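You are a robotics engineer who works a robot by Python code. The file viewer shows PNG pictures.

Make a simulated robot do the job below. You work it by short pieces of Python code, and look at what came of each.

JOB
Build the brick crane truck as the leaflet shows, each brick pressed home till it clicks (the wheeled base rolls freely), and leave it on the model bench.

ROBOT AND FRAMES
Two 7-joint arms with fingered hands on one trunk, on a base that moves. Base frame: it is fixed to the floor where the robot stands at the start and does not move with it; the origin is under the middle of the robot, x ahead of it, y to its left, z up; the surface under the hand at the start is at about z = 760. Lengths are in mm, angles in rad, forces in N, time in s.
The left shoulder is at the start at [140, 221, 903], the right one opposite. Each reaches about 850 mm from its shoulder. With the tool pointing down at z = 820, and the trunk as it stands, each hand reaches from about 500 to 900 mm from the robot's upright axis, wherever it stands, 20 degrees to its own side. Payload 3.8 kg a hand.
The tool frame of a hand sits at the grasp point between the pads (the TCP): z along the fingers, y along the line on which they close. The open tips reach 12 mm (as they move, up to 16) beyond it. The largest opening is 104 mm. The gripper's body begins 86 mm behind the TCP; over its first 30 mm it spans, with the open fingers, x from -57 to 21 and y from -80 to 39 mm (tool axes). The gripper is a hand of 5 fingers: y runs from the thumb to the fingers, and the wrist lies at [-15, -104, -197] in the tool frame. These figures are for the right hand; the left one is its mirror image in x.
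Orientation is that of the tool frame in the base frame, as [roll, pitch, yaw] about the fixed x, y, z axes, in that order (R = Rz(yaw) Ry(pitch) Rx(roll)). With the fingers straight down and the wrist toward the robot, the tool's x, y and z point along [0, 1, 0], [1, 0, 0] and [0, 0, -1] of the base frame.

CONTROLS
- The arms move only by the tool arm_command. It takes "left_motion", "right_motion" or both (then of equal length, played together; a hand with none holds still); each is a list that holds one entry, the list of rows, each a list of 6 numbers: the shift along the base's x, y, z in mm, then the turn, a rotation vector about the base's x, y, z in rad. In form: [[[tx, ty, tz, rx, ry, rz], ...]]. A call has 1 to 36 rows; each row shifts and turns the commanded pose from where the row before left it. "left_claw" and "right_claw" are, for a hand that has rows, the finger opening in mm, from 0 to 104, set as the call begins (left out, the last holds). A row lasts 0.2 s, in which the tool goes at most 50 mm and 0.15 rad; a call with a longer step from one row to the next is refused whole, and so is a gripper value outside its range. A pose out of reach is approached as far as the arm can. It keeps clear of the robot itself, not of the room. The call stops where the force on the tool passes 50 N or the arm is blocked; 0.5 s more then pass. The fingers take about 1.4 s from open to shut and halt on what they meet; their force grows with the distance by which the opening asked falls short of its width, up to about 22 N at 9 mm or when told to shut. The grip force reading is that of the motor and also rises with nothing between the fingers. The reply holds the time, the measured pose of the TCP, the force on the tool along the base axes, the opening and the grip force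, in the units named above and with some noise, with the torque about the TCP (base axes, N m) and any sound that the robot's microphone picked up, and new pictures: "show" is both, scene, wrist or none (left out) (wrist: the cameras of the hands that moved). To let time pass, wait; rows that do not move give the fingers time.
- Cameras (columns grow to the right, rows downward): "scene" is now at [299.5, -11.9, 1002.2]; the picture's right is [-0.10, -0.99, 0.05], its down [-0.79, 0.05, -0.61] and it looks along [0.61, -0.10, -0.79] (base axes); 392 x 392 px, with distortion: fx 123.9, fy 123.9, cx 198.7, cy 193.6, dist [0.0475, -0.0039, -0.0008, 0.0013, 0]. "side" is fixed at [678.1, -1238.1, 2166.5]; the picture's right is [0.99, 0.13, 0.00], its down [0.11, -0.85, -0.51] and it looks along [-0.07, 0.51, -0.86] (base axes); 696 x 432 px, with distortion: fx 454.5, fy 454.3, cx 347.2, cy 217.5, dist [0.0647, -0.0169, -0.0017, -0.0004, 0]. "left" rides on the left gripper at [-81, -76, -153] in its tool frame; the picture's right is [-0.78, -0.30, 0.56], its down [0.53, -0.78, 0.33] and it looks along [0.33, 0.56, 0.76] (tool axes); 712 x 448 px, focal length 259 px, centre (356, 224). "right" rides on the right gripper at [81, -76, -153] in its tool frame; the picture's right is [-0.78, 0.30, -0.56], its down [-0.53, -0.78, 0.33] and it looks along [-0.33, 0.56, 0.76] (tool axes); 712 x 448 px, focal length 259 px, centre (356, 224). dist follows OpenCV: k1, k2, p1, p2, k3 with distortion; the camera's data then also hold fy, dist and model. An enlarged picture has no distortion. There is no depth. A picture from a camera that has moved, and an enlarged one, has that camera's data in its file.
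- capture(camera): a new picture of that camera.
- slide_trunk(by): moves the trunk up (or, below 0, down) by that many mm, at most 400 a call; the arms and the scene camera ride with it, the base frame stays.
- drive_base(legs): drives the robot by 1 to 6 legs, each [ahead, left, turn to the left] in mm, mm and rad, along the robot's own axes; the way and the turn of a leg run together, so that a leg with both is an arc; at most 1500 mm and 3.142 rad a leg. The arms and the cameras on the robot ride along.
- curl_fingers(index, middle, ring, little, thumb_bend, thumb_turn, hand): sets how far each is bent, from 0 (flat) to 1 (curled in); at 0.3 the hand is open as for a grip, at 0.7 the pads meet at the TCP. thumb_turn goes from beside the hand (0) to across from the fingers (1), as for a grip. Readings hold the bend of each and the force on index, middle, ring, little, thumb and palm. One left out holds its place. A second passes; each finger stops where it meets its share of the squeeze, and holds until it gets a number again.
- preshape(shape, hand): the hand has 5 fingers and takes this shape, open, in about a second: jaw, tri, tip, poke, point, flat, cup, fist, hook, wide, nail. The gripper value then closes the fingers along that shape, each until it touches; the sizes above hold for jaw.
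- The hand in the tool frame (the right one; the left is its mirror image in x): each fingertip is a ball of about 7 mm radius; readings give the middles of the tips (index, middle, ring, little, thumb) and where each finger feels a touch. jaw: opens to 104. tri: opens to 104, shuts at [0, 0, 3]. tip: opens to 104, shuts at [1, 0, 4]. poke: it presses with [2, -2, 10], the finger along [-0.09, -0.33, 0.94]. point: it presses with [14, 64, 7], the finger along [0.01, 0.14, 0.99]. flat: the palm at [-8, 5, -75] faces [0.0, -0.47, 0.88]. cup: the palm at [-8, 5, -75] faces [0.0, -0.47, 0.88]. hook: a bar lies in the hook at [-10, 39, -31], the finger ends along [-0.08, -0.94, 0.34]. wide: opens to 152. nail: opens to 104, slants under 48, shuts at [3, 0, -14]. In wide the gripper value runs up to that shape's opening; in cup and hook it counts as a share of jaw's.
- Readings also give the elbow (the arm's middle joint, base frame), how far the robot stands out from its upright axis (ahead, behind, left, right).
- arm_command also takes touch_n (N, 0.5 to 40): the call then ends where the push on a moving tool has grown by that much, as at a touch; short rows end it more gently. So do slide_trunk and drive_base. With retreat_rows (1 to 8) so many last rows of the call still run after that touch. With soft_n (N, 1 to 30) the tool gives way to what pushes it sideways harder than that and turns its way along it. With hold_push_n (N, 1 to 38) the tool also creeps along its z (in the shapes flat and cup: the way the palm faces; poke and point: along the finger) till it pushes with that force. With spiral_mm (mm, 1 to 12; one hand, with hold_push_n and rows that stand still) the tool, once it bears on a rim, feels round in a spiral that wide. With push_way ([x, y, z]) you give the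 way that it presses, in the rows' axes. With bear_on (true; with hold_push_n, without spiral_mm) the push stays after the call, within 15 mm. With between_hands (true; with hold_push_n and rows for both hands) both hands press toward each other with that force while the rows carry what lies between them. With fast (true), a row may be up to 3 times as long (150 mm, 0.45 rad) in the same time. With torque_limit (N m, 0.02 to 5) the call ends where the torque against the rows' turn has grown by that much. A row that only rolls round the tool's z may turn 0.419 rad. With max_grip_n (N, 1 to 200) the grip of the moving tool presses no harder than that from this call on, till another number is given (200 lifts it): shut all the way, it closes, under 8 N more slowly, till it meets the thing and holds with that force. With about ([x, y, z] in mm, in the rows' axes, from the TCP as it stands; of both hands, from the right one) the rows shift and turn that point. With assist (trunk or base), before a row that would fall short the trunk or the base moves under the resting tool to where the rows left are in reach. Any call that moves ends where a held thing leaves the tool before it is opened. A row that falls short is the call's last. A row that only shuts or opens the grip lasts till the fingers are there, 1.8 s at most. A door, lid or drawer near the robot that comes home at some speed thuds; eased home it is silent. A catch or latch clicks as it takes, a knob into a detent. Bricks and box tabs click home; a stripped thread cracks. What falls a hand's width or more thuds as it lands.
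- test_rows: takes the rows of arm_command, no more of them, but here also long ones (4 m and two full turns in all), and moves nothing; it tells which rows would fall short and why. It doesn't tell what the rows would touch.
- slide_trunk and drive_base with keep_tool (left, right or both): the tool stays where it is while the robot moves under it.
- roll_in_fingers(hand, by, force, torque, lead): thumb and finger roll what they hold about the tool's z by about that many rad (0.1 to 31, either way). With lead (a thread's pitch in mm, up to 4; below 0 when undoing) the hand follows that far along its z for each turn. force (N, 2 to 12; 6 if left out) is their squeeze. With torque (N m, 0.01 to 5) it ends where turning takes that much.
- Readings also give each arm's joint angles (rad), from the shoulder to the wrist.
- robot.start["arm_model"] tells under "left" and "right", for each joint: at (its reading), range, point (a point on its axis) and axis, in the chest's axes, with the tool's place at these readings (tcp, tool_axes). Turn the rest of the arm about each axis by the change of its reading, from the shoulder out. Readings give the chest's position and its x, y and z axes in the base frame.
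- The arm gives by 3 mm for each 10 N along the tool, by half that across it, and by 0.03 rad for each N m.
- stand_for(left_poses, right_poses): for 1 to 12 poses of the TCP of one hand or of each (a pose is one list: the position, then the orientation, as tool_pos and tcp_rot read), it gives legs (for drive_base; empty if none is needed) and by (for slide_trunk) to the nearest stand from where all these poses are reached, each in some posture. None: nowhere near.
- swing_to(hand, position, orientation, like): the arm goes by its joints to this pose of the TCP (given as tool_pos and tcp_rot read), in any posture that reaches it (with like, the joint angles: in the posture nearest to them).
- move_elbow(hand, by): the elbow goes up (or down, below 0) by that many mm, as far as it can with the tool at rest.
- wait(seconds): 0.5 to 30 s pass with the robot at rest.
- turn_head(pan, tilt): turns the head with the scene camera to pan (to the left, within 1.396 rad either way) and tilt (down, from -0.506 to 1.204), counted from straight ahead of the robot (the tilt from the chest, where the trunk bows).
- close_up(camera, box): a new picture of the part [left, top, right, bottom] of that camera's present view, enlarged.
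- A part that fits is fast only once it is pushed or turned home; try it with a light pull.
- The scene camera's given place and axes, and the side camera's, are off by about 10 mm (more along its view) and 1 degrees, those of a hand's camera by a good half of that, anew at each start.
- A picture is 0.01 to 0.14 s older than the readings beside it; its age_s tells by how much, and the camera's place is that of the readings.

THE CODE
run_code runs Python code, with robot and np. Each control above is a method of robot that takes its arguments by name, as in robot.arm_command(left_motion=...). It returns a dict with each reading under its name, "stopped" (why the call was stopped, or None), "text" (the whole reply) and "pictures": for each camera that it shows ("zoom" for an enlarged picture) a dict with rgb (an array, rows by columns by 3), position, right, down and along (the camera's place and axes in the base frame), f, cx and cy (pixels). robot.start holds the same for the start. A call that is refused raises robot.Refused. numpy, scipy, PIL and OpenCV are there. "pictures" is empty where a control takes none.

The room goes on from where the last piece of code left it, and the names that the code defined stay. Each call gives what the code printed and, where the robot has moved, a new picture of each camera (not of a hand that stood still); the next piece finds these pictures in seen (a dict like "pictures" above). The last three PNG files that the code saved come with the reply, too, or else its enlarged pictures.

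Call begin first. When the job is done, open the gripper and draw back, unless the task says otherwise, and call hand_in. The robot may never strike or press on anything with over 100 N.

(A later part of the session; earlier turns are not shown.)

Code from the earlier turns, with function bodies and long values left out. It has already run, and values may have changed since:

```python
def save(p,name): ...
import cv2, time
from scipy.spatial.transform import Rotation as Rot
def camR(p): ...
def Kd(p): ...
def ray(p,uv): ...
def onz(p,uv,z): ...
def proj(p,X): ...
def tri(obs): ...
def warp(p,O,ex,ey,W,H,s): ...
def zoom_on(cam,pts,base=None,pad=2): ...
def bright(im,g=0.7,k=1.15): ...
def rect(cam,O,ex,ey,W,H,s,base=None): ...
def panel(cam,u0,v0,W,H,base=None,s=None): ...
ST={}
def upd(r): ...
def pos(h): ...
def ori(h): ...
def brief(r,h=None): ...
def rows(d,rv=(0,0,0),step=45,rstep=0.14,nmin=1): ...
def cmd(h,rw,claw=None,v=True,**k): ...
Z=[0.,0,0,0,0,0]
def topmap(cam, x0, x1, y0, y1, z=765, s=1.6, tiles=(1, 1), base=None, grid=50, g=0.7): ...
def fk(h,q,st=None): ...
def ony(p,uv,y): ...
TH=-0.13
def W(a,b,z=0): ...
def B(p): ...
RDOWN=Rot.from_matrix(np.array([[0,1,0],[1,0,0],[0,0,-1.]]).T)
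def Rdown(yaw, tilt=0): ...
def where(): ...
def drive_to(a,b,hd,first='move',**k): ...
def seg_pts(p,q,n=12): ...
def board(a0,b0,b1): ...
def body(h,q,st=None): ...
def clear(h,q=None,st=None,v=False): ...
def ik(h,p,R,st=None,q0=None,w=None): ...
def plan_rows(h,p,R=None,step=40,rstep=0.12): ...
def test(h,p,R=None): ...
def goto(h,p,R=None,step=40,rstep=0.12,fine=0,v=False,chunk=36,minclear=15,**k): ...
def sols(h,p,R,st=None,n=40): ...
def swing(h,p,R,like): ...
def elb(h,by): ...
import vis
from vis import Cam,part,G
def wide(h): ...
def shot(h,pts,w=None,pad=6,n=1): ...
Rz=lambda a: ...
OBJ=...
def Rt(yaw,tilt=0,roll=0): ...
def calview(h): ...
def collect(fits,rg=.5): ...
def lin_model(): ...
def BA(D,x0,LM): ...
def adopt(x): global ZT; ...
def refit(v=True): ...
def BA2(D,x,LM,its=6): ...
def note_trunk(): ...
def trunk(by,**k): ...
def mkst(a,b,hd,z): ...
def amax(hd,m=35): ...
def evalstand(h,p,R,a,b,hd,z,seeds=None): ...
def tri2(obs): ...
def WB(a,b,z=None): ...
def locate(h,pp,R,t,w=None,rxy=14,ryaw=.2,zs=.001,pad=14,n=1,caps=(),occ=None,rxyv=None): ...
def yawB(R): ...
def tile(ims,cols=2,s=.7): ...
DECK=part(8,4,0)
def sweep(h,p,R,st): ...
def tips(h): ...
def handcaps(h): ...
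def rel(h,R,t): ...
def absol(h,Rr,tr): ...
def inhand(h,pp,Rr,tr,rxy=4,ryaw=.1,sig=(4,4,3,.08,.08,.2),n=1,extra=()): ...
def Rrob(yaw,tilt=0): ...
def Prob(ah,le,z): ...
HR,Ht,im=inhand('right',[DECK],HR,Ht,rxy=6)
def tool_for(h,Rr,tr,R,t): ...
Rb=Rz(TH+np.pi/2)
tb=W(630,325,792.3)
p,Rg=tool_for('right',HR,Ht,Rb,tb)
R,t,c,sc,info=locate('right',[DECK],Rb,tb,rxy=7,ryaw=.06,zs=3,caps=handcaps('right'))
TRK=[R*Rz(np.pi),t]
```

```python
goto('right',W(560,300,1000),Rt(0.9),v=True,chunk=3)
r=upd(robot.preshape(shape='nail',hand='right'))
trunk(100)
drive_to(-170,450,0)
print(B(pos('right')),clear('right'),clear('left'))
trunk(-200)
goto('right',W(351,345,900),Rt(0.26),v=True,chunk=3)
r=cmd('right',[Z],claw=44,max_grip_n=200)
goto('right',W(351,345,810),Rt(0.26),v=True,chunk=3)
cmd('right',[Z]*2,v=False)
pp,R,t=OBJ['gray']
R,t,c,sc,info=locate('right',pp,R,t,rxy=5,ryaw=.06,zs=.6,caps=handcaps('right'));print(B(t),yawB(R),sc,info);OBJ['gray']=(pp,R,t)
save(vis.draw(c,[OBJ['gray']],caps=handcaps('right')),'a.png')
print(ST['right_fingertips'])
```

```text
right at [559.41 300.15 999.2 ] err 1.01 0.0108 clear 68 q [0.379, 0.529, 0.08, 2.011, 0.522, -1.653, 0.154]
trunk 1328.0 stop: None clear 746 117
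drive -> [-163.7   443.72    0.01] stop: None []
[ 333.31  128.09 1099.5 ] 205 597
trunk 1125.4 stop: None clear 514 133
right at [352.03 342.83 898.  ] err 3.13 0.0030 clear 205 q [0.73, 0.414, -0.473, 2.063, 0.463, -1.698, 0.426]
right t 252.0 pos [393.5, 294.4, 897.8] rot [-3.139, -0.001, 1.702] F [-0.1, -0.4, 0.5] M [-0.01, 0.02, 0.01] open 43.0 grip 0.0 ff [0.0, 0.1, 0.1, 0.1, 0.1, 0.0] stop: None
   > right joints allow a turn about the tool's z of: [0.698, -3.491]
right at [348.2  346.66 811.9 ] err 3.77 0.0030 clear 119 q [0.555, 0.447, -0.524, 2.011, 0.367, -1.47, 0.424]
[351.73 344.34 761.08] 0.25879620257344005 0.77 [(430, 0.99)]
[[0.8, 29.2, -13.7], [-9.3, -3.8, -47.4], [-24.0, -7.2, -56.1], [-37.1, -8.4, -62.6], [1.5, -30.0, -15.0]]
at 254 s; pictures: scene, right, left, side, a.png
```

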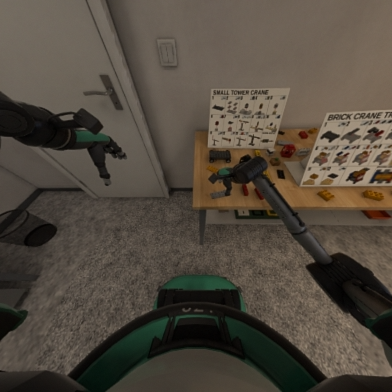

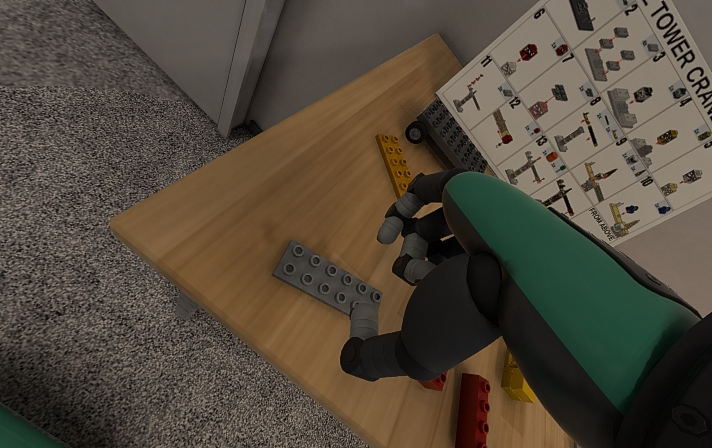

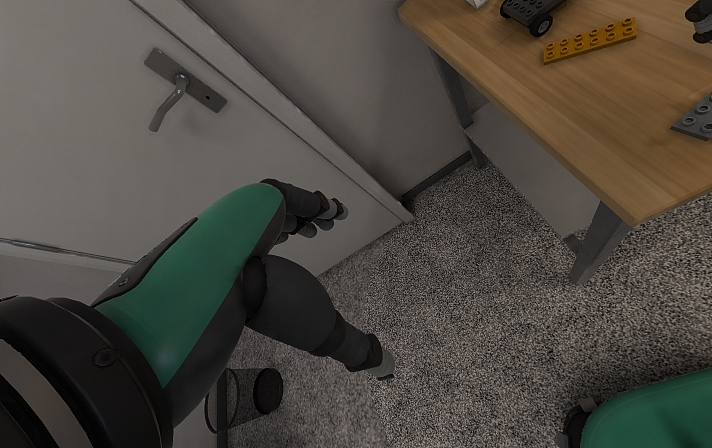

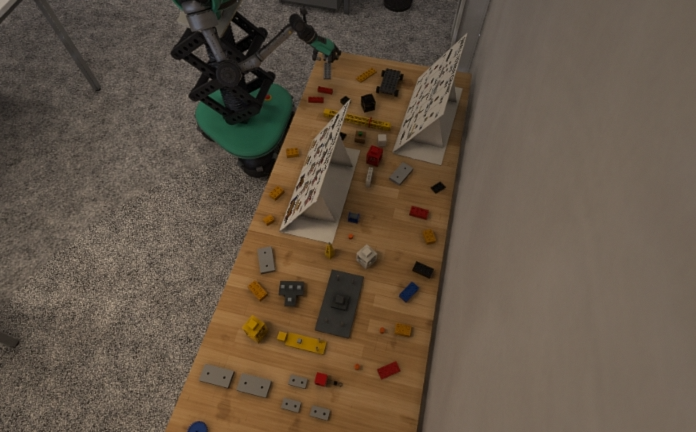

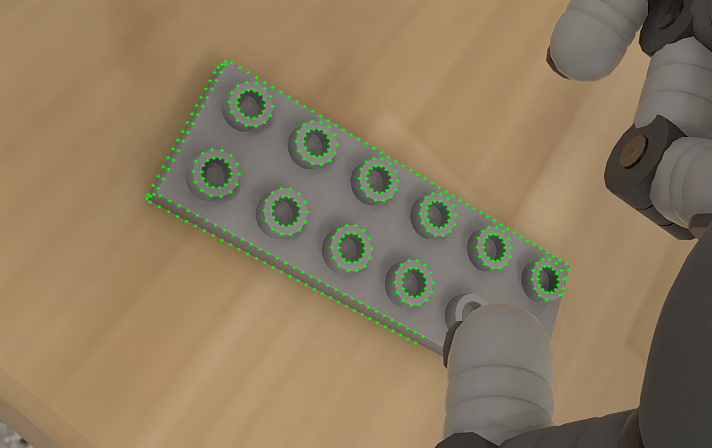

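```python
pp,Rp,tp=OBJ['gray']
def vispos():
    c=shot('right',Rp.apply(vis.corners(pp))+tp,pad=10)
    R,t,info,sd=vis.fit([c],pp,Rp,tp,sig=(20,20,20,1e-5,1e-5,1),caps=handcaps('right'))
    return pos('right')-(t-tp),(R*Rp.inv()).as_rotvec()[2]
p0=pos('right');v0,_=vispos();cum=np.zeros(3);o0=ori('right')
for d in [(0,0,0),(.5,0,0),(.5,0,0),(.5,0,0),(.5,0,0),(1,0,0),(-.5,0,0),(-.5,0,0),(-1,0,0),(-1,0,0),(0,.5,0),(0,.5,0),(0,1,0),(0,1,0),(0,-1,0),(0,-1,0),(0,-1,0),(0,0,-2),(0,0,-2),(0,0,-4),(0,0,4),(0,0,4)]:
    cmd('right',[list(map(float,d))+[0,0,0],Z,Z],v=False);cum+=d;v,yw=vispos()
    print(cum,'read',pos('right')-p0,'vis',v-v0,'rot',np.round((ori('right')*o0.inv()).as_rotvec()*1e3),round(yw*1e3,1))
save(np.zeros((8,8,3),np.uint8),'a.png')
```

```text
[0. 0. 0.] read [0.  0.1 0. ] vis [-0.    0.04  0.04] rot [0. 0. 0.] 0.1
[0.5 0.  0. ] read [ 0.6 -1.5 -0.1] vis [ 1.23 -1.61  0.27] rot [ 2.  0. -0.] -0.0
[1. 0. 0.] read [ 2.5 -1.2 -1.4] vis [ 3.14 -0.45  0.04] rot [0. 0. 0.] -1.5
[1.5 0.  0. ] read [ 2.4 -1.1 -1.4] vis [ 2.96 -0.31  0.04] rot [0. 0. 0.] -1.3
[2. 0. 0.] read [ 4.  -2.3 -0.3] vis [ 4.17 -2.75 -0.18] rot [0. 0. 0.] 0.1
[3. 0. 0.] read [ 6.2 -0.3  0.2] vis [ 5.41 -0.38  0.38] rot [0. 0. 0.] -1.5
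[2.5 0.  0. ] read [ 4.1 -1.1 -0.7] vis [ 5.18 -2.91 -0.6 ] rot [0. 0. 0.] -0.2
[2. 0. 0.] read [ 2.7 -1.2  0.5] vis [ 2.68 -2.59 -0.04] rot [0. 0. 0.] 0.2
[1. 0. 0.] read [ 0.7 -0.8  0.8] vis [ 1.12 -0.29  1.34] rot [ 2.  0. -0.] -1.5
[0. 0. 0.] read [ 2.4 -0.1  0.4] vis [ 2.98 -0.67  1.11] rot [0. 0. 0.] -3.0
[0.  0.5 0. ] read [ 1.8 -1.4 -0.4] vis [ 1.81 -1.93 -0.14] rot [0. 0. 0.] -0.1
[0. 1. 0.] read [ 1.8 -1.3 -0.3] vis [ 1.77 -1.81  0.02] rot [0. 0. 0.] -0.1
[0. 2. 0.] read [ 0.1  0.3 -0.6] vis [ 1.31 -0.26 -1.38] rot [0. 0. 0.] -1.0
[0. 3. 0.] read [ 1.   1.1 -1.3] vis [ 1.56  0.24 -0.94] rot [0. 0. 0.] -2.3
[0. 2. 0.] read [ 1.  -0.9  0.6] vis [1.45 0.07 1.03] rot [0. 0. 0.] 0.2
[0. 1. 0.] read [ 2.8  0.8 -0.2] vis [ 2.77 -0.26 -0.86] rot [ 2.  0. -0.] -0.2
[0. 0. 0.] read [ 1.4 -0.7  0.3] vis [ 1.52 -1.64  0.01] rot [0. 0. 0.] 0.7
[ 0.  0. -2.] read [ 0.9 -0.3 -2. ] vis [ 1.36 -0.45 -1.67] rot [0. 0. 0.] -1.0
[ 0.  0. -4.] read [ 0.4 -0.8 -4.2] vis [ 0.91 -1.91 -3.73] rot [0. 0. 0.] 0.0
[ 0.  0. -8.] read [ 1.2 -1.9 -8.1] vis [ 0.99 -2.18 -7.08] rot [0. 0. 0.] -0.3
[ 0.  0. -4.] read [ 1.9 -2.8 -5.4] vis [ 1.74 -3.99 -5.  ] rot [0. 0. 0.] -0.4
[0. 0. 0.] read [ 0.8 -1.8 -1.5] vis [ 1.76 -2.18 -1.51] rot [0. 0. 0.] -0.3
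at 270 s; pictures: scene, side, a.png
```

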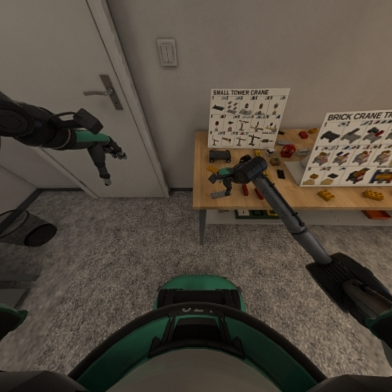

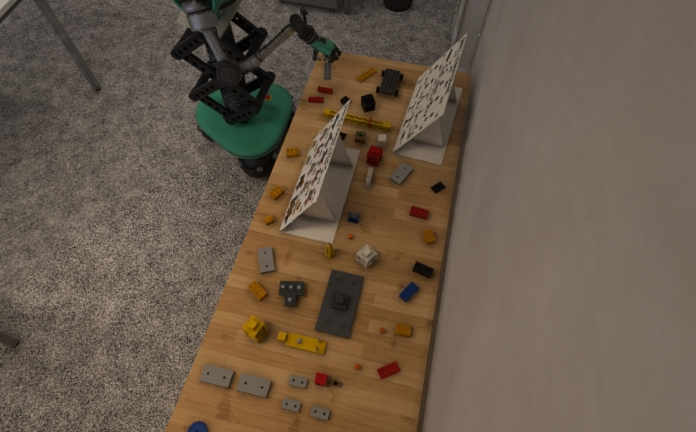

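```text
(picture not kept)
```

```python
def trial(lbl,f):
    p=pos('right');q=np.array(ST['right_joint angles']);v,_=vispos();f();v2,_=vispos()
    print('%-14s'%lbl,'dread',pos('right')-p,'dvis',v2-v,'dq',np.round((np.array(ST['right_joint angles'])-q)*1e3),ST['chest position'],ST['clock'])
for i in range(3): trial('tiny .02',lambda:cmd('right',[[0,0,-.02,0,0,0],Z,Z],v=False))
for i in range(5): trial('.2 z',lambda:cmd('right',[[0,0,-.2,0,0,0],Z,Z],v=False))
for i in range(3): trial('10x.2 z',lambda:cmd('right',[[0,0,-.2,0,0,0]]*10+[Z,Z],v=False))
for i in range(3): trial('touch 2',lambda:cmd('right',[[0,0,-1,0,0,0]]*2+[Z,Z],v=False,touch_n=3))
for i in range(2): trial('wait',lambda:upd(robot.wait(seconds=2)))
for i in range(4): trial('trunk 3',lambda:upd(robot.slide_trunk(by=3)))
save(np.zeros((8,8,3),np.uint8),'a.png')
```

```text
tiny .02       dread [0.  0.1 0. ] dvis [0.01 0.09 0.05] dq [0. 0. 0. 0. 0. 0. 0.] [-88.3, 462.4, 1124.7] 270.7
tiny .02       dread [ 0.  -0.1  0. ] dvis [ 0.01 -0.12 -0.02] dq [0. 0. 0. 0. 0. 0. 0.] [-88.3, 462.4, 1124.7] 271.4
tiny .02       dread [0. 0. 0.] dvis [ 0.    0.   -0.01] dq [0. 0. 0. 0. 0. 0. 0.] [-88.3, 462.4, 1124.7] 272.1
.2 z           dread [0. 0. 0.] dvis [-0.  0.  0.] dq [0. 0. 0. 0. 0. 0. 0.] [-88.3, 462.4, 1124.7] 272.8
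.2 z           dread [0. 0. 0.] dvis [-0.    0.    0.01] dq [0. 0. 0. 0. 0. 0. 0.] [-88.3, 462.4, 1124.7] 273.5
.2 z           dread [0. 0. 0.] dvis [ 0.01 -0.01  0.01] dq [0. 0. 0. 0. 0. 0. 0.] [-88.3, 462.4, 1124.7] 274.2
.2 z           dread [0. 0. 0.] dvis [-0.  0.  0.] dq [0. 0. 0. 0. 0. 0. 0.] [-88.3, 462.4, 1124.7] 274.9
.2 z           dread [0. 0. 0.] dvis [-0. -0.  0.] dq [0. 0. 0. 0. 0. 0. 0.] [-88.3, 462.4, 1124.7] 275.6
10x.2 z        dread [ 1.4 -0.8 -1.3] dvis [ 1.83 -1.09 -1.  ] dq [-3.  2.  0. -3.  0.  7. -1.] [-88.3, 462.4, 1124.7] 278.1
10x.2 z        dread [-0.4  1.3 -3.2] dvis [-0.6   1.12 -3.51] dq [-4.  0. -1. -4. -4.  5.  0.] [-88.3, 462.4, 1124.7] 280.6
10x.2 z        dread [ 0.2  0.2 -2.3] dvis [ 0.1   0.41 -1.29] dq [-3.  0. -2. -2. -1.  6.  1.] [-88.3, 462.4, 1124.7] 283.1
touch 2        dread [-0.4  1.1 -1.6] dvis [-1.83  1.74 -3.04] dq [-2.  0.  0. -1. -2.  3. -1.] [-88.4, 462.4, 1124.7] 284.1
touch 2        dread [-0.9 -0.9 -2.1] dvis [-0.24 -1.71 -1.48] dq [-7.  2. -2. -2. -4.  9.  1.] [-88.3, 462.4, 1124.7] 285.1
touch 2        dread [ 1.9 -0.3 -0.4] dvis [ 2.45  0.25 -1.12] dq [-2.  0. -2. -4. -1.  3.  0.] [-88.4, 462.4, 1124.7] 286.1
wait           dread [0.  0.  0.1] dvis [-0.01 -0.    0.06] dq [2. 0. 0. 2. 0. 0. 0.] [-88.4, 462.4, 1124.7] 288.1
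wait           dread [0. 0. 0.] dvis [-0.01  0.    0.01] dq [0. 0. 0. 0. 0. 0. 0.] [-88.4, 462.4, 1124.7] 290.1
trunk 3        dread [-1.8  0.2  1.5] dvis [-3.28 -0.72  2.53] dq [-33. -55.  46.  -7. -34. -15. -52.] [-89.2, 462.2, 1127.7] 290.9
trunk 3        dread [ 1.  -0.3  3.4] dvis [1.69 0.39 2.78] dq [-30. -50.  42.  -7. -33. -11. -52.] [-90.3, 463.1, 1131.8] 291.8
trunk 3        dread [ 0.1 -0.3  2.9] dvis [-0.2   0.27  4.2 ] dq [-10. -25.  15.  -2. -14.  -7. -23.] [-91.5, 462.3, 1132.5] 292.6
trunk 3        dread [-0.9  0.   3.4] dvis [-2.42  0.26  6.57] dq [-11. -19.  14.  -3. -12.  -5. -17.] [-91.9, 462.5, 1136.0] 293.3
at 293 s; pictures: scene, left, side, a.png
```

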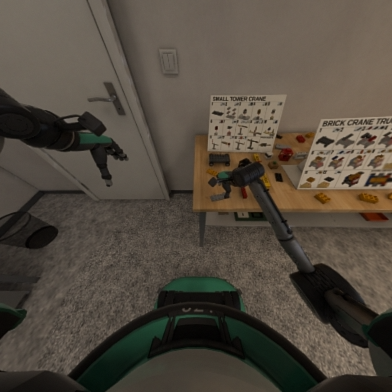

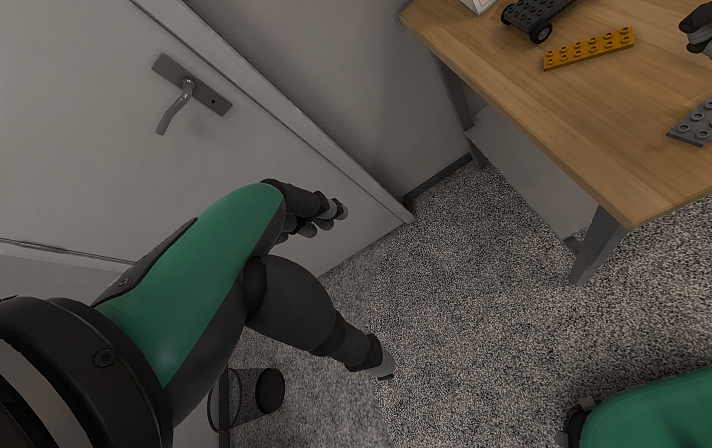

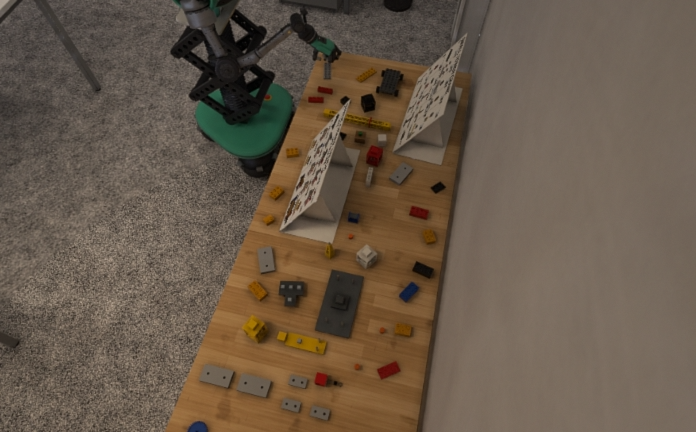

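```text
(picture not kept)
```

```python
EST={}
def resync(h): EST[h]=dict(p=pos(h),v=1.0,R=ori(h),vr=1.0,last=pos(h))
for h in('left','right'):resync(h)
def cmd(h,rw,claw=None,v=True,**k):
    a={h+'_motion':[rw]}
    if claw is not None:a[h+'_claw']=float(claw)
    if np.linalg.norm(EST[h]['last']-pos(h))>0.6: resync(h)
    r=upd(robot.arm_command(**a,**k));E=EST[h];A=np.array(rw,float);d=A[:,:3].sum(0);m=pos(h)
    for x in A: E['R']=Rot.from_rotvec(x[3:])*E['R']
    if r['stopped'] or 'hold_push_n' in k or 'soft_n' in k:
        u=d/np.linalg.norm(d) if np.linalg.norm(d)>1e-6 and 'hold_push_n' not in k else ori(h).apply([0,0,1])
        E['p']=E['p']+d;E['p']=E['p']+u*((m-E['p'])@u)
    else:
        E['p']=E['p']+d;E['v']+=.01+(.004*np.linalg.norm(d))**2
        if np.linalg.norm(m-E['last'])>.25:
            g=E['v']/(E['v']+1);E['p']=E['p']+g*(m-E['p']);E['v']*=1-g
    if np.linalg.norm(E['p']-m)>4.5 or (E['R']*ori(h).inv()).magnitude()>.025: resync(h)
    EST[h]['last']=m
    if v: brief(r,h)
    return r
def cpos(h):
    if np.linalg.norm(EST[h]['last']-pos(h))>0.6: resync(h)
    return EST[h]['p'].copy()
def plan_rows(h,p,R=None,step=40,rstep=0.12):
    d=np.array(p)-cpos(h);rv=np.zeros(3) if R is None else (R*ori(h).inv()).as_rotvec()
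    return rows(d,rv,step,rstep)
def brief(r,h=None):
    for h in ([h] if h else ['left','right']):
        print(h,'t',r['clock'],'B',B(r[h+'_tool_pos']),'F',r[h+'_wrist_force'],'M',r[h+'_moment'],'open',r[h+'_opening'],'ff',r[h+'_finger forces'],'stop:',(r['stopped'] or '')[:200])
    known=('clock','left_','right_','trunk travel','robot x','stands out','chest ','head pan','right joints allow','left joints allow','stopped in')
    for l in r['text'].split('\n'):
        if not l.startswith(known): print('   >',l)
pp,R,t=OBJ['gray'];Rg=Rt(yawB(R))
tg=t-Rg.apply([1.2,0,0])
goto('right',tg+[0,0,20],Rg,step=15,v=True)
goto('right',tg+[0,0,4],Rg,step=8,v=True)
r=cmd('right',[Z]*8,hold_push_n=3)
print(r['right_fingertips'])
c=shot('right',R.apply(vis.corners(pp))+t,pad=25);save(vis.draw(c,[OBJ['gray']],caps=handcaps('right')),'a.png')
```

```text
right at [352.46 342.58 779.4 ] err 1.83 0.0037 clear 90 q [0.414, 0.307, -0.422, 1.923, 0.244, -1.386, 0.271]
right at [352.27 345.58 765.1 ] err 2.41 0.0078 clear 74 q [0.389, 0.309, -0.429, 1.902, 0.229, -1.333, 0.271]
right t 297.0 B [351.38 343.15 755.1 ] F [0.4, 0.0, 0.1] M [-0.02, -0.01, 0.01] open 44.4 ff [0.1, 0.0, 0.1, 0.0, 0.0, 0.0] stop: 
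[[0.8, 29.2, -13.7], [-9.3, -3.8, -47.4], [-24.0, -7.2, -56.1], [-37.1, -8.4, -62.6], [1.5, -30.0, -15.0]]
at 297 s; pictures: scene, right, side, a.png
```

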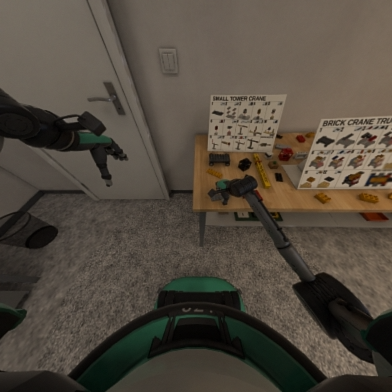

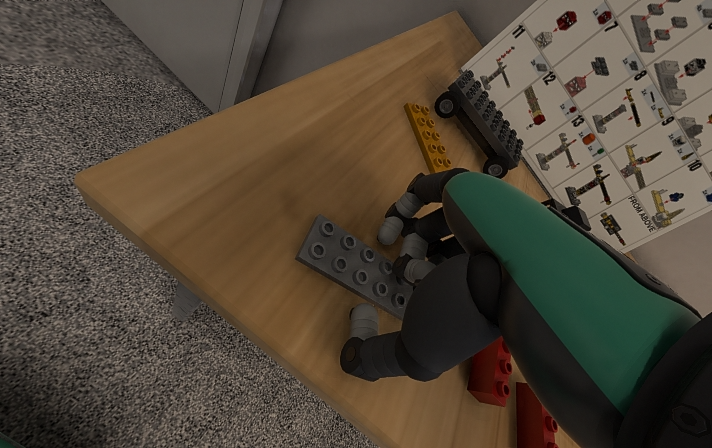

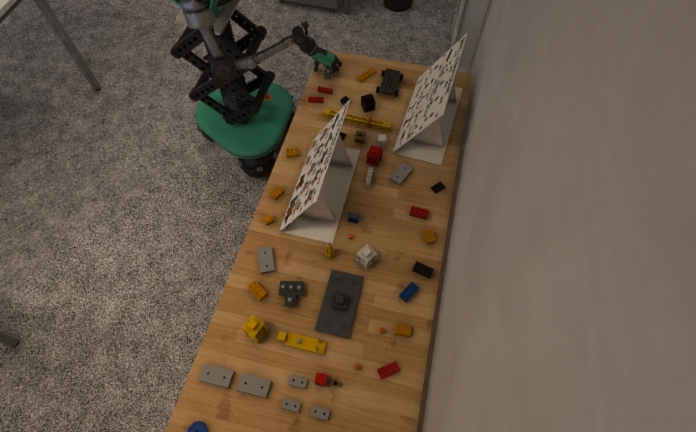

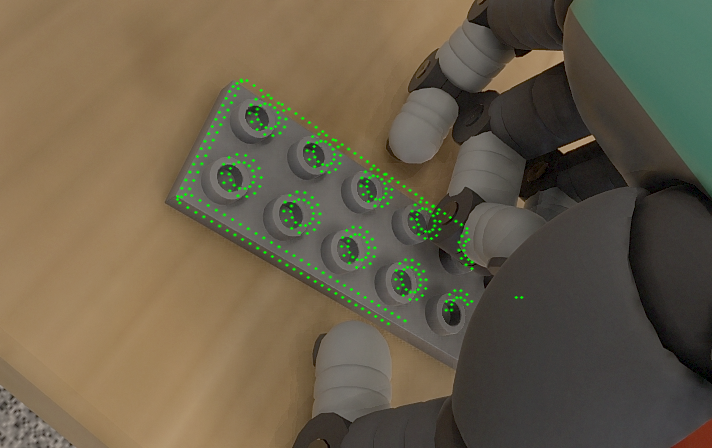

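```python
r=cmd('right',[Z]*8,hold_push_n=3)
print(r['right_fingertips'])
r=cmd('right',[Z]*10,claw=0,max_grip_n=5,hold_push_n=3);print(r['right_fingertips'])
r=cmd('right',[Z]*3);print(r['right_fingertips'])
HR,Ht=rel('right',R,t)
HR,Ht,im1=inhand('right',pp,HR,Ht)
r=cmd('right',rows([0,0,32],step=8)+[Z]*3);print(r['right_fingertips'])
HR,Ht,im=inhand('right',pp,HR,Ht);save(im1,'a.png');save(im,'b.png')
```

```text
right t 298.9 B [353.77 344.16 754.  ] F [-0.5, 1.2, 2.9] M [-0.02, 0.11, 0.0] open 44.4 ff [0.1, 0.0, 0.0, 0.0, 3.4, 0.1] stop: 
[[0.8, 29.2, -13.7], [-9.3, -3.8, -47.4], [-24.0, -7.2, -56.1], [-37.1, -8.4, -62.6], [1.5, -30.0, -15.0]]
right t 301.3 B [353.46 344.22 753.7 ] F [-1.4, 0.1, 2.8] M [0.03, 0.01, 0.04] open 27.4 ff [6.5, 0.1, 0.0, 0.0, 6.9, 0.0] stop: 
[[1.6, 20.6, -13.8], [-9.1, -3.1, -57.4], [-24.8, -4.7, -63.5], [-36.6, -6.1, -69.6], [1.8, -22.5, -15.0]]
right t 302.0 B [353.46 344.22 753.7 ] F [-0.5, 0.6, 3.3] M [-0.03, 0.0, 0.01] open 27.4 ff [6.5, 0.1, 0.1, 0.0, 6.9, 0.1] stop: 
[[1.6, 20.6, -13.8], [-9.1, -3.1, -57.4], [-24.8, -4.7, -63.5], [-36.6, -6.1, -69.6], [1.8, -22.5, -15.0]]
inhand sc 0.64 [(375, 0.83)] t_rel [ 1.01 -2.57 -7.09] tilt(world) [-0.01  0.  ] yaw 0.27 sd [0.24 0.17 0.31 0.01 0.01 0.  ]
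right t 303.7 B [351.51 343.67 782.9 ] F [-0.1, -0.9, -0.2] M [-0.02, -0.02, -0.04] open 26.9 ff [4.8, 0.0, 0.0, 0.1, 4.8, 0.0] stop: 
[[1.6, 20.6, -13.8], [-9.1, -3.1, -57.4], [-24.8, -4.7, -63.5], [-36.6, -6.1, -69.6], [1.8, -22.5, -15.0]]
inhand sc 0.44 [(379, 0.86)] t_rel [ 0.18 -0.62 -6.76] tilt(world) [-0.02  0.08] yaw 0.257 sd [0.23 0.16 0.29 0.01 0.01 0.  ]
at 304 s; pictures: scene, right, side, a.png, b.png
```

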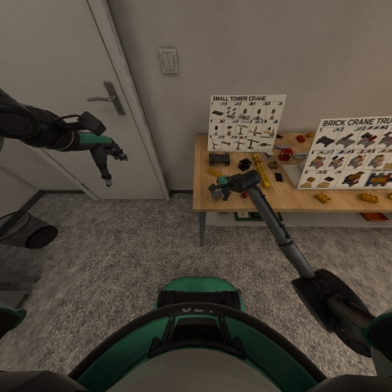

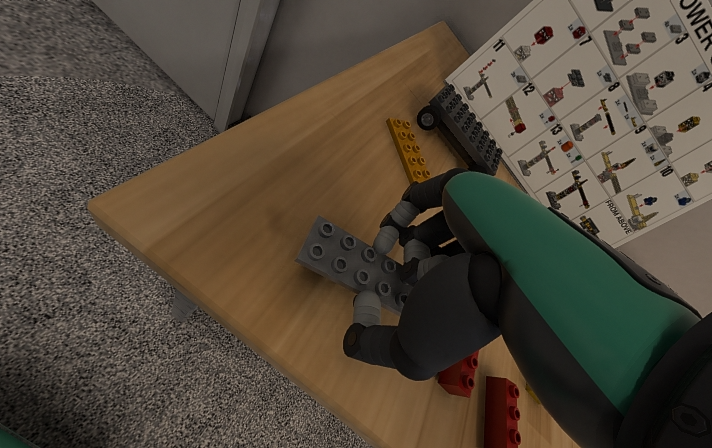

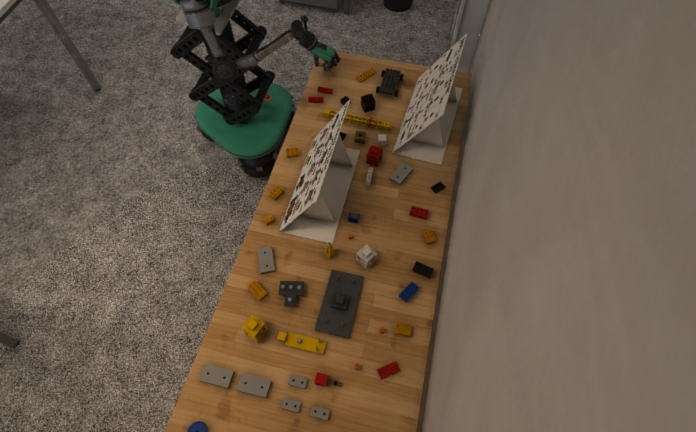

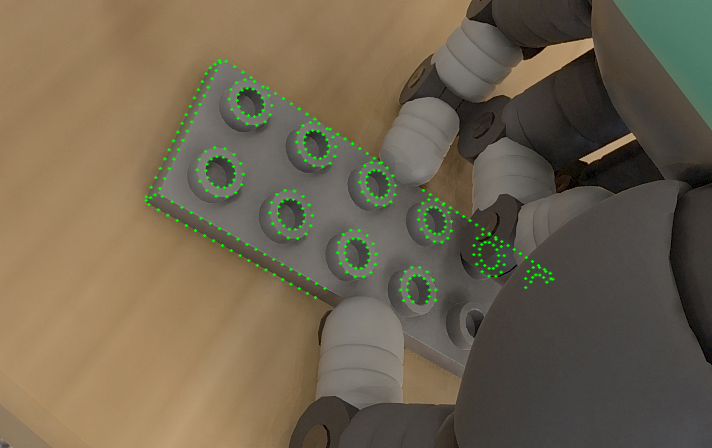

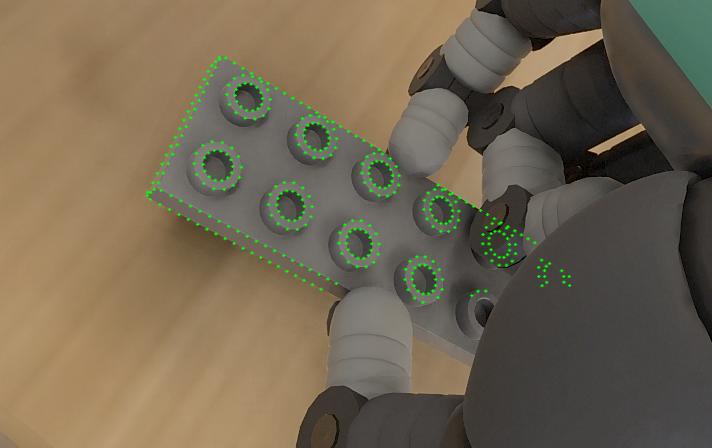

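```python
upd(robot.wait(seconds=5));HR,Ht,im=inhand('right',pp,HR,Ht)
r=cmd('right',[Z]*5,claw=0,max_grip_n=8);HR,Ht,im=inhand('right',pp,HR,Ht)
upd(robot.wait(seconds=5));HR,Ht,im=inhand('right',pp,HR,Ht)
save(im,'a.png')
```

```text
inhand sc 0.57 [(379, 0.86)] t_rel [ 0.14 -0.51 -6.66] tilt(world) [-0.02  0.08] yaw 0.257 sd [0.23 0.16 0.29 0.01 0.01 0.  ]
right t 309.7 B [351.42 343.66 782.8 ] F [-0.5, -0.4, -0.4] M [-0.01, 0.01, -0.01] open 26.8 ff [7.2, 0.0, 0.1, 0.1, 7.2, 0.0] stop: 
inhand sc 0.6 [(383, 0.86)] t_rel [-0.13 -0.66 -6.5 ] tilt(world) [-0.03  0.09] yaw 0.274 sd [0.23 0.16 0.29 0.01 0.01 0.  ]
inhand sc 0.58 [(383, 0.84)] t_rel [-0.15 -0.64 -6.47] tilt(world) [-0.03  0.09] yaw 0.274 sd [0.23 0.17 0.29 0.01 0.01 0.  ]
at 315 s; pictures: scene, side, a.png
```

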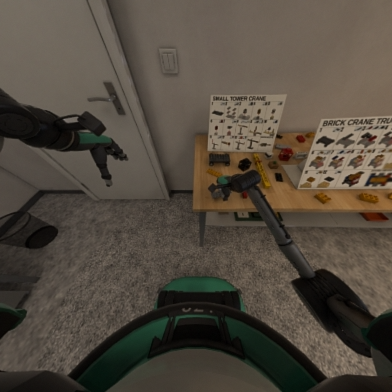

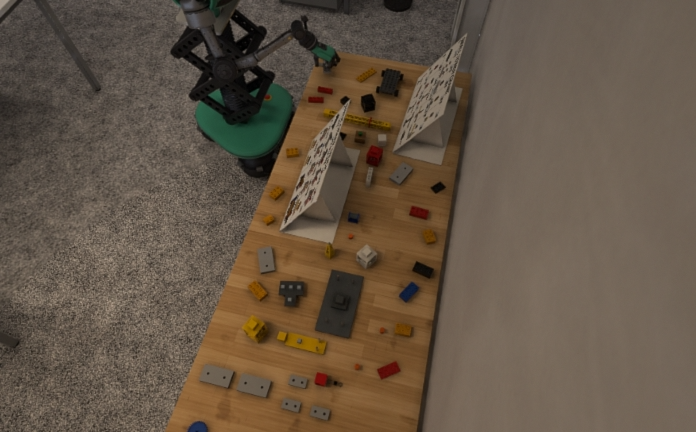

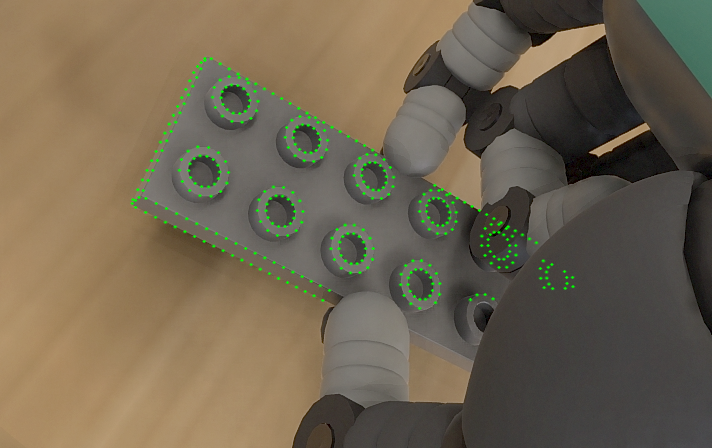

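```python
LV=6.4
def mp(i0,i1,j0,j1,l0,lv,kind='box'):
    return part(i1-i0+1,j1-j0+1,lv,(((i0+i1)/2-3.5)*16,((j0+j1)/2-1.5)*16,l0*LV),kind)
PLAN=dict(gray=mp(3,4,-1,4,0,1),red24=mp(6,7,0,3,0,3),blk24=mp(0,1,0,3,0,3),blk22=mp(3,4,1,2,1,3),r14a=mp(6,6,0,3,3,3),blkp24=mp(0,1,0,3,3,1),
 r14b=mp(6,6,0,3,6,3),yplate=mp(0,5,1,2,4,1),y24=mp(2,5,1,2,5,3),window=mp(7,7,0,3,3,6),blue=mp(0,1,0,3,5,3),redp=mp(6,7,0,3,9,1),
 or1=mp(7,7,0,0,10,3,'round'),or2=mp(7,7,3,3,10,3,'round'),y23a=mp(3,5,1,2,8,3),slope=mp(1,2,1,2,8,3,'slope'),y23b=mp(4,6,1,2,11,3),y23c=mp(5,7,1,2,14,3),y23d=mp(6,8,1,2,17,3),blkp23=mp(7,9,1,2,20,1))
def loose(k): p=dict(PLAN[k]);p['c']=np.zeros(3);return [p]
BUILT=[]
def truck(): return [DECK]+[PLAN[k] for k in BUILT]
import copy
def in_frame(c,R,t):
    d=copy.copy(c);d.o=R.inv().apply(c.o-t);d.R=c.R@R.as_matrix();return d
def fit_truck(h,w=None,occ=None,caps=(),rxy=5,ryaw=.03,extra=None,n=1):
    R,t=TRK;P=R.apply(vis.corners(truck()))+t
    if extra is not None:P=np.r_[P,extra]
    c=shot(h,P,w,pad=6,n=n)
    R1,t1,sc=vis.coarse(c,truck(),R,t,rxy=rxy,ryaw=ryaw,occ=occ,caps=caps,dy=.015)
    R1,t1,info,sd=vis.fit([c],truck(),R1,t1,sig=(5,5,.8,.002,.002,.1),occ=occ,caps=caps,prior=(R,t),rngs=(1.2,.8,.6,.5))
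    return R1,t1,c,sc,info
HELD={}
def look(k,cams=('right','left'),rxy=4,sig=(3,3,1.5,.06,.06,.1),v=True,zoom=True,pr=3,n=1):
    # pose of the held piece k in the truck's frame, from pictures that show both
    global TRK
    pp=loose(k);Rp,tp=absol('right',HELD['R'],HELD['t']);caps=handcaps('right');C=[];inf=[]
    for h in cams:
        w=wide(h);Pp=Rp.apply(vis.corners(pp))+tp
        R1,t1,c,sc,info=fit_truck(h,w,[(pp,Rp,tp)],caps,rxy=rxy,extra=Pp,n=n);inf.append((h[0],sc,info[0][1] if info else 0))
        if h==cams[0]: T0=(R1,t1)
        cz=shot(h,Pp,w,pad=8,n=n) if zoom else c
        C.append((in_frame(c,R1,t1),in_frame(cz,R1,t1)))
    Ri=T0[0].inv();capT=[(Ri.apply(c-T0[1]),r) for c,r in caps];R0,t0=Ri*Rp,Ri.apply(tp-T0[1]);occ=[(truck(),Rot.identity(),np.zeros(3))]
    R,t,sc=vis.coarse(C[0][1],pp,R0,t0,rxy=pr,ryaw=.06 if PLAN[k]['kind']!='round' else 0,caps=capT,occ=occ)
    R,t,info,sd=vis.fit([c[1] for c in C],pp,R,t,sig=sig,occ=occ,caps=capT,prior=(R0,t0),rngs=(1.6,1.2,1.,.8,.6,.5))
    TRK=[Rz(T0[0].as_euler('ZYX')[0]),np.r_[T0[1][:2],TRK[1][2]]]
    HELD['R'],HELD['t']=rel('right',T0[0]*R,T0[0].apply(t)+T0[1])
    e=t-PLAN[k]['c'];rv=R.as_rotvec()
    HELD['ims']=[vis.draw(c[0],[(pp,R,t,(255,0,255)),(truck(),Rot.identity(),np.zeros(3),(0,255,0))],caps=capT) for c in C]
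    HELD['raw']=[c[1].rgb for c in C];HELD['T0']=T0
    if v: print('err L,W,z',e,'rot',np.round(rv,3).tolist(),'| truck',B(T0[1]),inf,'piece',sc,info,'sd',np.round(sd[:3],2))
    return e,rv
def show(raw=False):
    for im,nm in zip(HELD['ims'],'ab'): save(im,nm+'.png')
    if raw: save(bright(HELD['raw'][-1].astype(np.uint8)),'c.png')
def target(k,dz=0,off=(0,0)):
    R,t=TRK;return tool_for('right',HELD['R'],HELD['t'],R,R.apply(PLAN[k]['c']+[off[0],off[1],dz])+t)
# the plate's own frame: x across it; turn it so that x runs along the truck
HELD['R'],HELD['t']=HR*Rz(np.pi),Ht
goto('right',W(351,345,900),Rt(0.9),step=25,v=True)
r=upd(robot.preshape(shape='fist',hand='left'))
drive_to(10,400,0)
p,Rg=target('gray',40);print(B(p),yawB(Rg*RDOWN.inv()),test('right',p,Rg)[:200]);print(test('left',W(551,530,830),Rt(-1.25))[:200])
```

```text
right at [350.2 344.5 898.5] err 1.77 0.0073 clear 192 q [0.71, 0.396, -0.342, 1.899, 0.857, -1.613, -0.265]
drive -> [  3.   405.21   0.  ] stop: None []
[629.34 328.44 826.63] 1.5373582879376535 every row is in reach
right fingertips at the last pose, as now bent (base frame): [[668.0, 264.0, 839.0], [679.0, 240.0, 883.0], [695.0, 236.0, 889.0], [707.0, 233.0, 892.0], [661.0, 223.0, 842.0]]
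every row is in reach
left fingertips at the last pose, as now bent (base frame): [[607.0, 458.0, 888.0], [621.0, 463.0, 889.0], [636.0, 469.0, 893.0], [648.0, 471.0, 898.0], [598.0, 433.0, 850.0]]
at 321 s; pictures: scene, right, left, side
```

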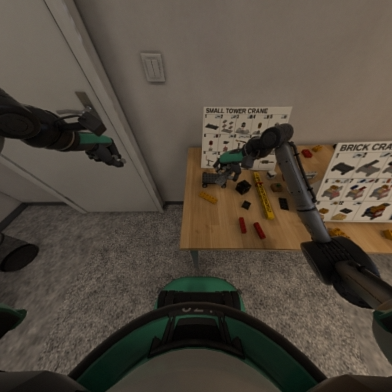

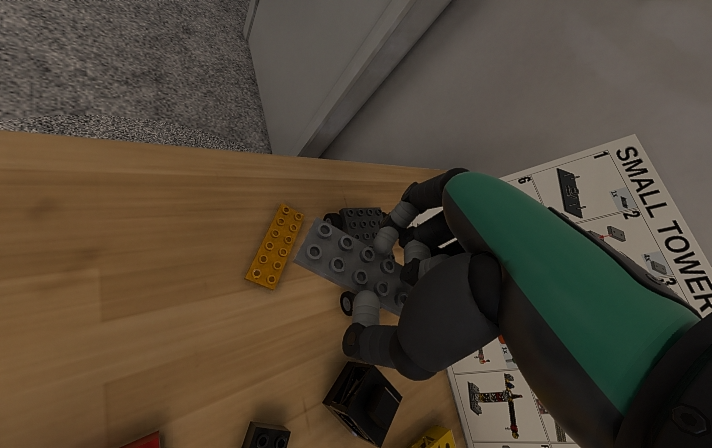

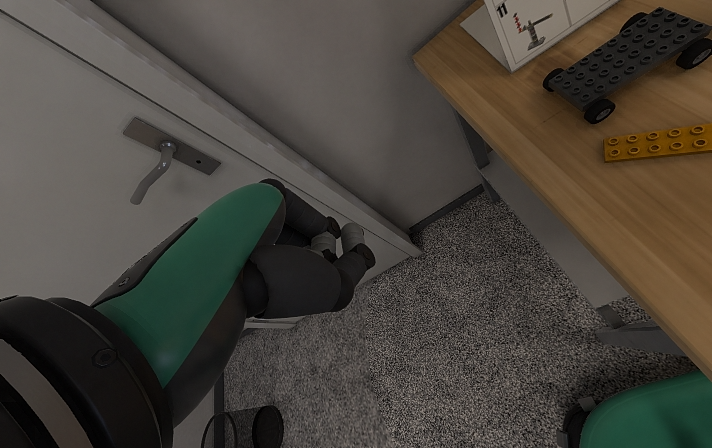

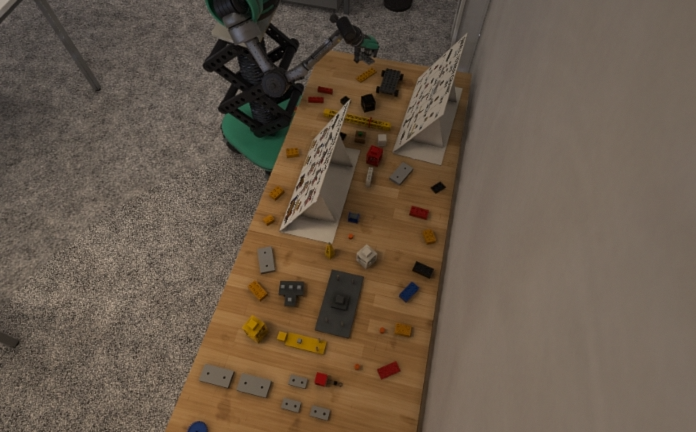

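```python
LVIEW=(W(545,545,830),Rt(-1.2))
goto('left',W(520,600,900),Rt(-0.9),v=True,chunk=4)
goto('left',*LVIEW,v=True,chunk=4)
p,Rg=target('gray',25)
goto('right',p+[0,0,60],Rg,step=25,v=True,chunk=4)
goto('right',p,Rg,step=20,v=True)
cmd('right',[Z]*2,v=False)
print(clear('right',v=True),clear('left',v=True))
e,rv=look('gray');show(True)
```

```text
left at [518.07 598.61 898.6 ] err 2.76 0.0072 clear 131 q [0.733, 0.799, -0.396, 1.89, 1.22, -1.415, -0.307]
left at [543.89 546.12 831.2 ] err 1.98 0.0119 clear 44 q [0.812, 0.609, -0.559, 1.613, 1.248, -1.368, -0.693]
right at [630.38 327.38 869.1 ] err 2.94 0.0046 clear 73 q [1.302, 0.133, -0.541, 0.709, 1.178, -1.625, -1.185]
right at [628.59 327.95 810.8 ] err 1.22 0.0048 clear 44 q [1.26, 0.101, -0.548, 0.59, 1.155, -1.527, -1.293]
{'upper': 142, 'elbow': 117, 'fore': 131, 'wrist': 113, 'palm': 75, 'cam': 111, 'fing': 44} {'upper': 589, 'elbow': 44, 'fore': 84, 'wrist': 139, 'palm': 211, 'cam': 122, 'fing': 158}
err L,W,z [ 2.32 -2.28 24.42] rot [0.042, -0.002, 0.022] | truck [629.92 328.23 792.42] [('r', 0.65, 0.79), ('l', 0.71, 0.88)] piece 0.53 [(386, 0.58), (349, 0.3)] sd [0.09 0.09 0.09]
at 328 s; pictures: scene, right, left, side, a.png, b.png, c.png
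```

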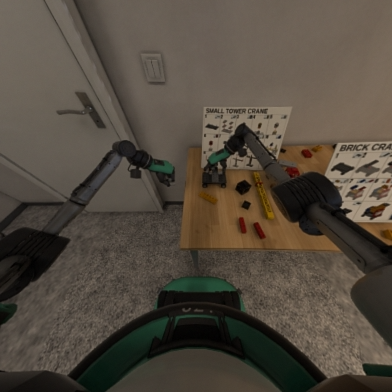

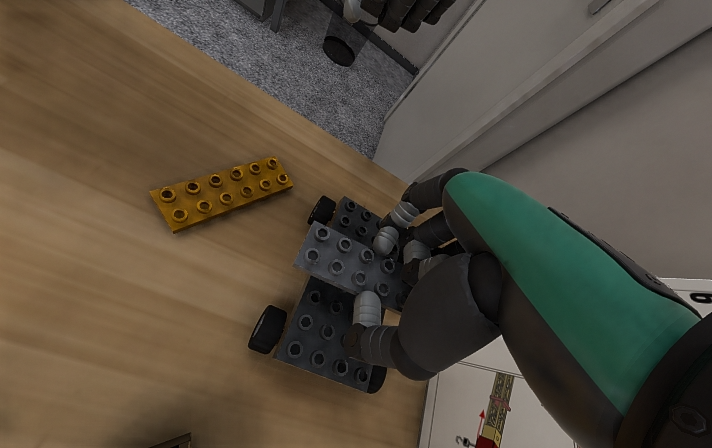

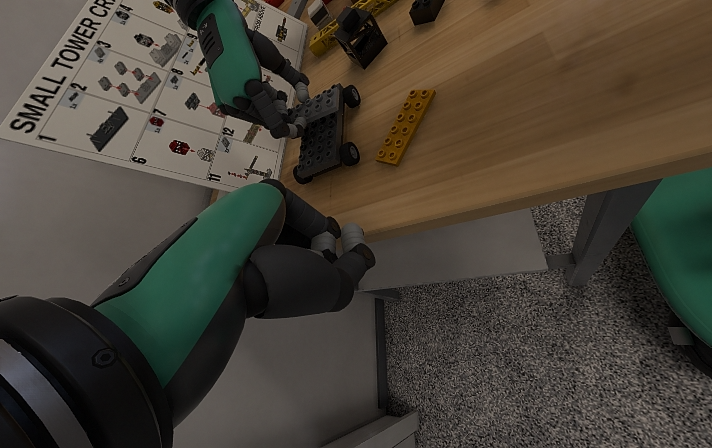

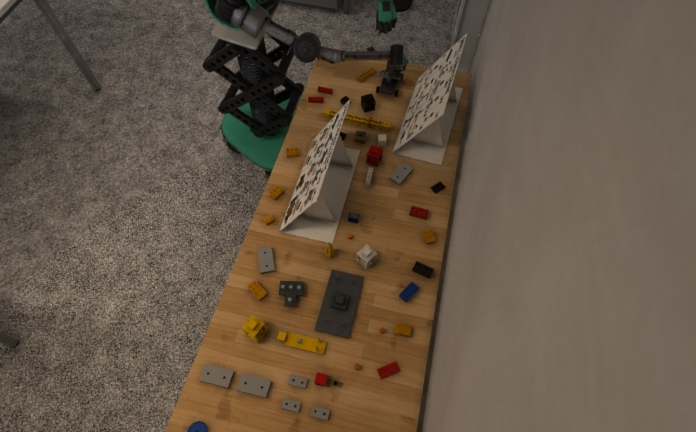

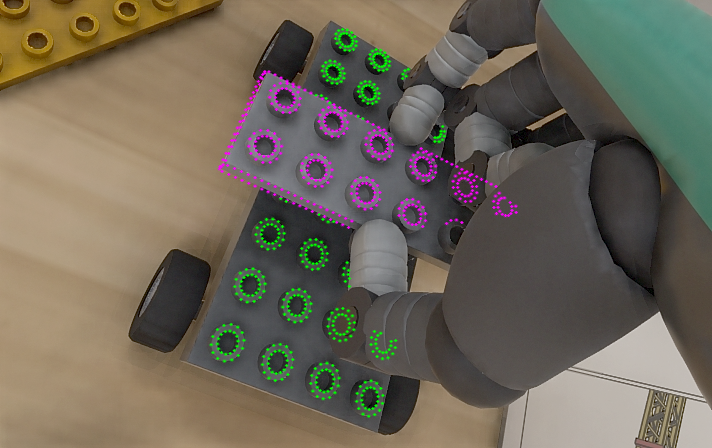

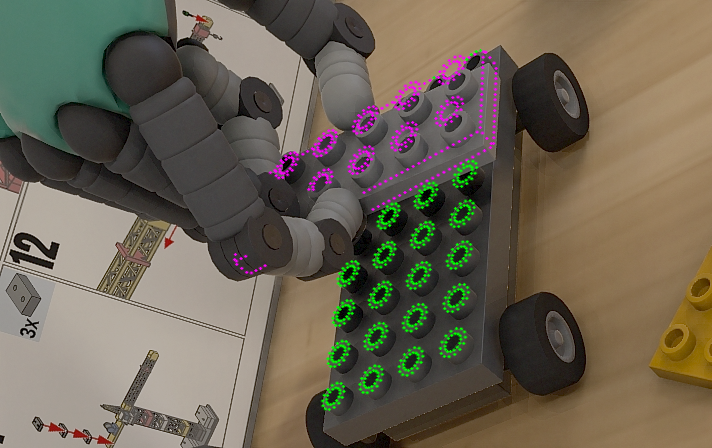

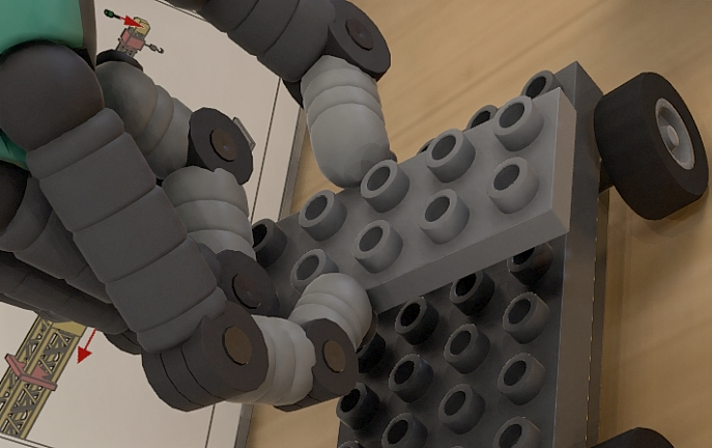

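```python
def look(k,cams=('right','left'),rxy=4,sig=(3,3,2,.1,.1,.1),v=True,zoom=True,pr=3,n=1,tilts=(0,-.06,.06,-.12,.12),upd_held=True,guess=None,caps=None):
    global TRK
    pp=loose(k)
    Rp,tp=absol('right',HELD['R'],HELD['t']) if guess is None else guess
    caps=handcaps('right') if caps is None else caps;C=[];inf=[]
    for h in cams:
        w=wide(h);Pp=Rp.apply(vis.corners(pp))+tp
        R1,t1,c,sc,info=fit_truck(h,w,[(pp,Rp,tp)],caps,rxy=rxy,extra=Pp,n=n);inf.append((h[0],sc,info[0][1] if info else 0))
        if h==cams[0]: T0=(R1,t1)
        cz=shot(h,Pp,w,pad=8,n=n) if zoom else c
        C.append((in_frame(c,R1,t1),in_frame(cz,R1,t1)))
    Ri=T0[0].inv();capT=[(Ri.apply(c-T0[1]),r) for c,r in caps];R0,t0=Ri*Rp,Ri.apply(tp-T0[1]);occ=[(truck(),Rot.identity(),np.zeros(3))]
    ax=(Ri*ori('right')).apply([0,1,0]);piv=Ri.apply(tips('right')[[0,4]].mean(0)-T0[1]) if guess is None else t0
    best=None;cz=[c[1] for c in C]
    if PLAN[k]['kind']=='round': sig=tuple(sig[:5])+(1e-4,)
    for a in tilts:
        dR=Rot.from_rotvec(ax*a);Ra,ta=dR*R0,dR.apply(t0-piv)+piv
        R,t,sc=vis.coarse(cz[0],pp,Ra,ta,rxy=pr,ryaw=.06 if PLAN[k]['kind']!='round' else 0,caps=capT,occ=occ)
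        R,t,info,sd=vis.fit(cz[:1],pp,R,t,sig=sig,occ=occ,caps=capT,prior=(Ra,ta),rngs=(1.4,1.,.7,.5))
        if len(cz)>1: R,t,info,sd=vis.fit(cz,pp,R,t,sig=sig,occ=occ,caps=capT,prior=(Ra,ta),rngs=(1.6,1.2,1.,.8,.6,.5))
        s=np.mean([i[1] for i in info]) if info else 0
        if best is None or s>best[0]: best=(s,R,t,info,sd,sc)
        if s>.72: break
    s,R,t,info,sd,sc=best
    TRK=[Rz(T0[0].as_euler('ZYX')[0]),np.r_[T0[1][:2],TRK[1][2]]]
    if upd_held and guess is None: HELD['R'],HELD['t']=rel('right',T0[0]*R,T0[0].apply(t)+T0[1])
    e=t-PLAN[k]['c'];rv=R.as_rotvec()
    HELD['ims']=[vis.draw(c[0],[(pp,R,t,(255,0,255)),(truck(),Rot.identity(),np.zeros(3),(0,255,0))],caps=capT) for c in C]
    HELD['raw']=[c[1].rgb for c in C];HELD['T0']=T0;HELD['q']=s;HELD['last']=(T0[0]*R,T0[0].apply(t)+T0[1])
    if v: print('err L,W,z',e,'rot',np.round(rv,3).tolist(),'| truck',B(T0[1]),inf,'piece',sc,info,'sd',np.round(sd[:3],2))
    return e,rv
TRK[1][2]=792.5
t0=time.time();e,rv=look('gray');show();print(time.time()-t0,HELD['t'])
```

```text
err L,W,z [ 1.91 -1.39 23.88] rot [0.098, 0.001, -0.003] | truck [630.02 328.23 792.32] [('r', 0.66, 0.82), ('l', 0.71, 0.89)] piece 0.58 [(379, 0.87), (347, 0.89)] sd [0.07 0.05 0.06]
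6.716262102127075 [ 0.44 -1.62 -5.35]
at 328 s; pictures: a.png, b.png
```

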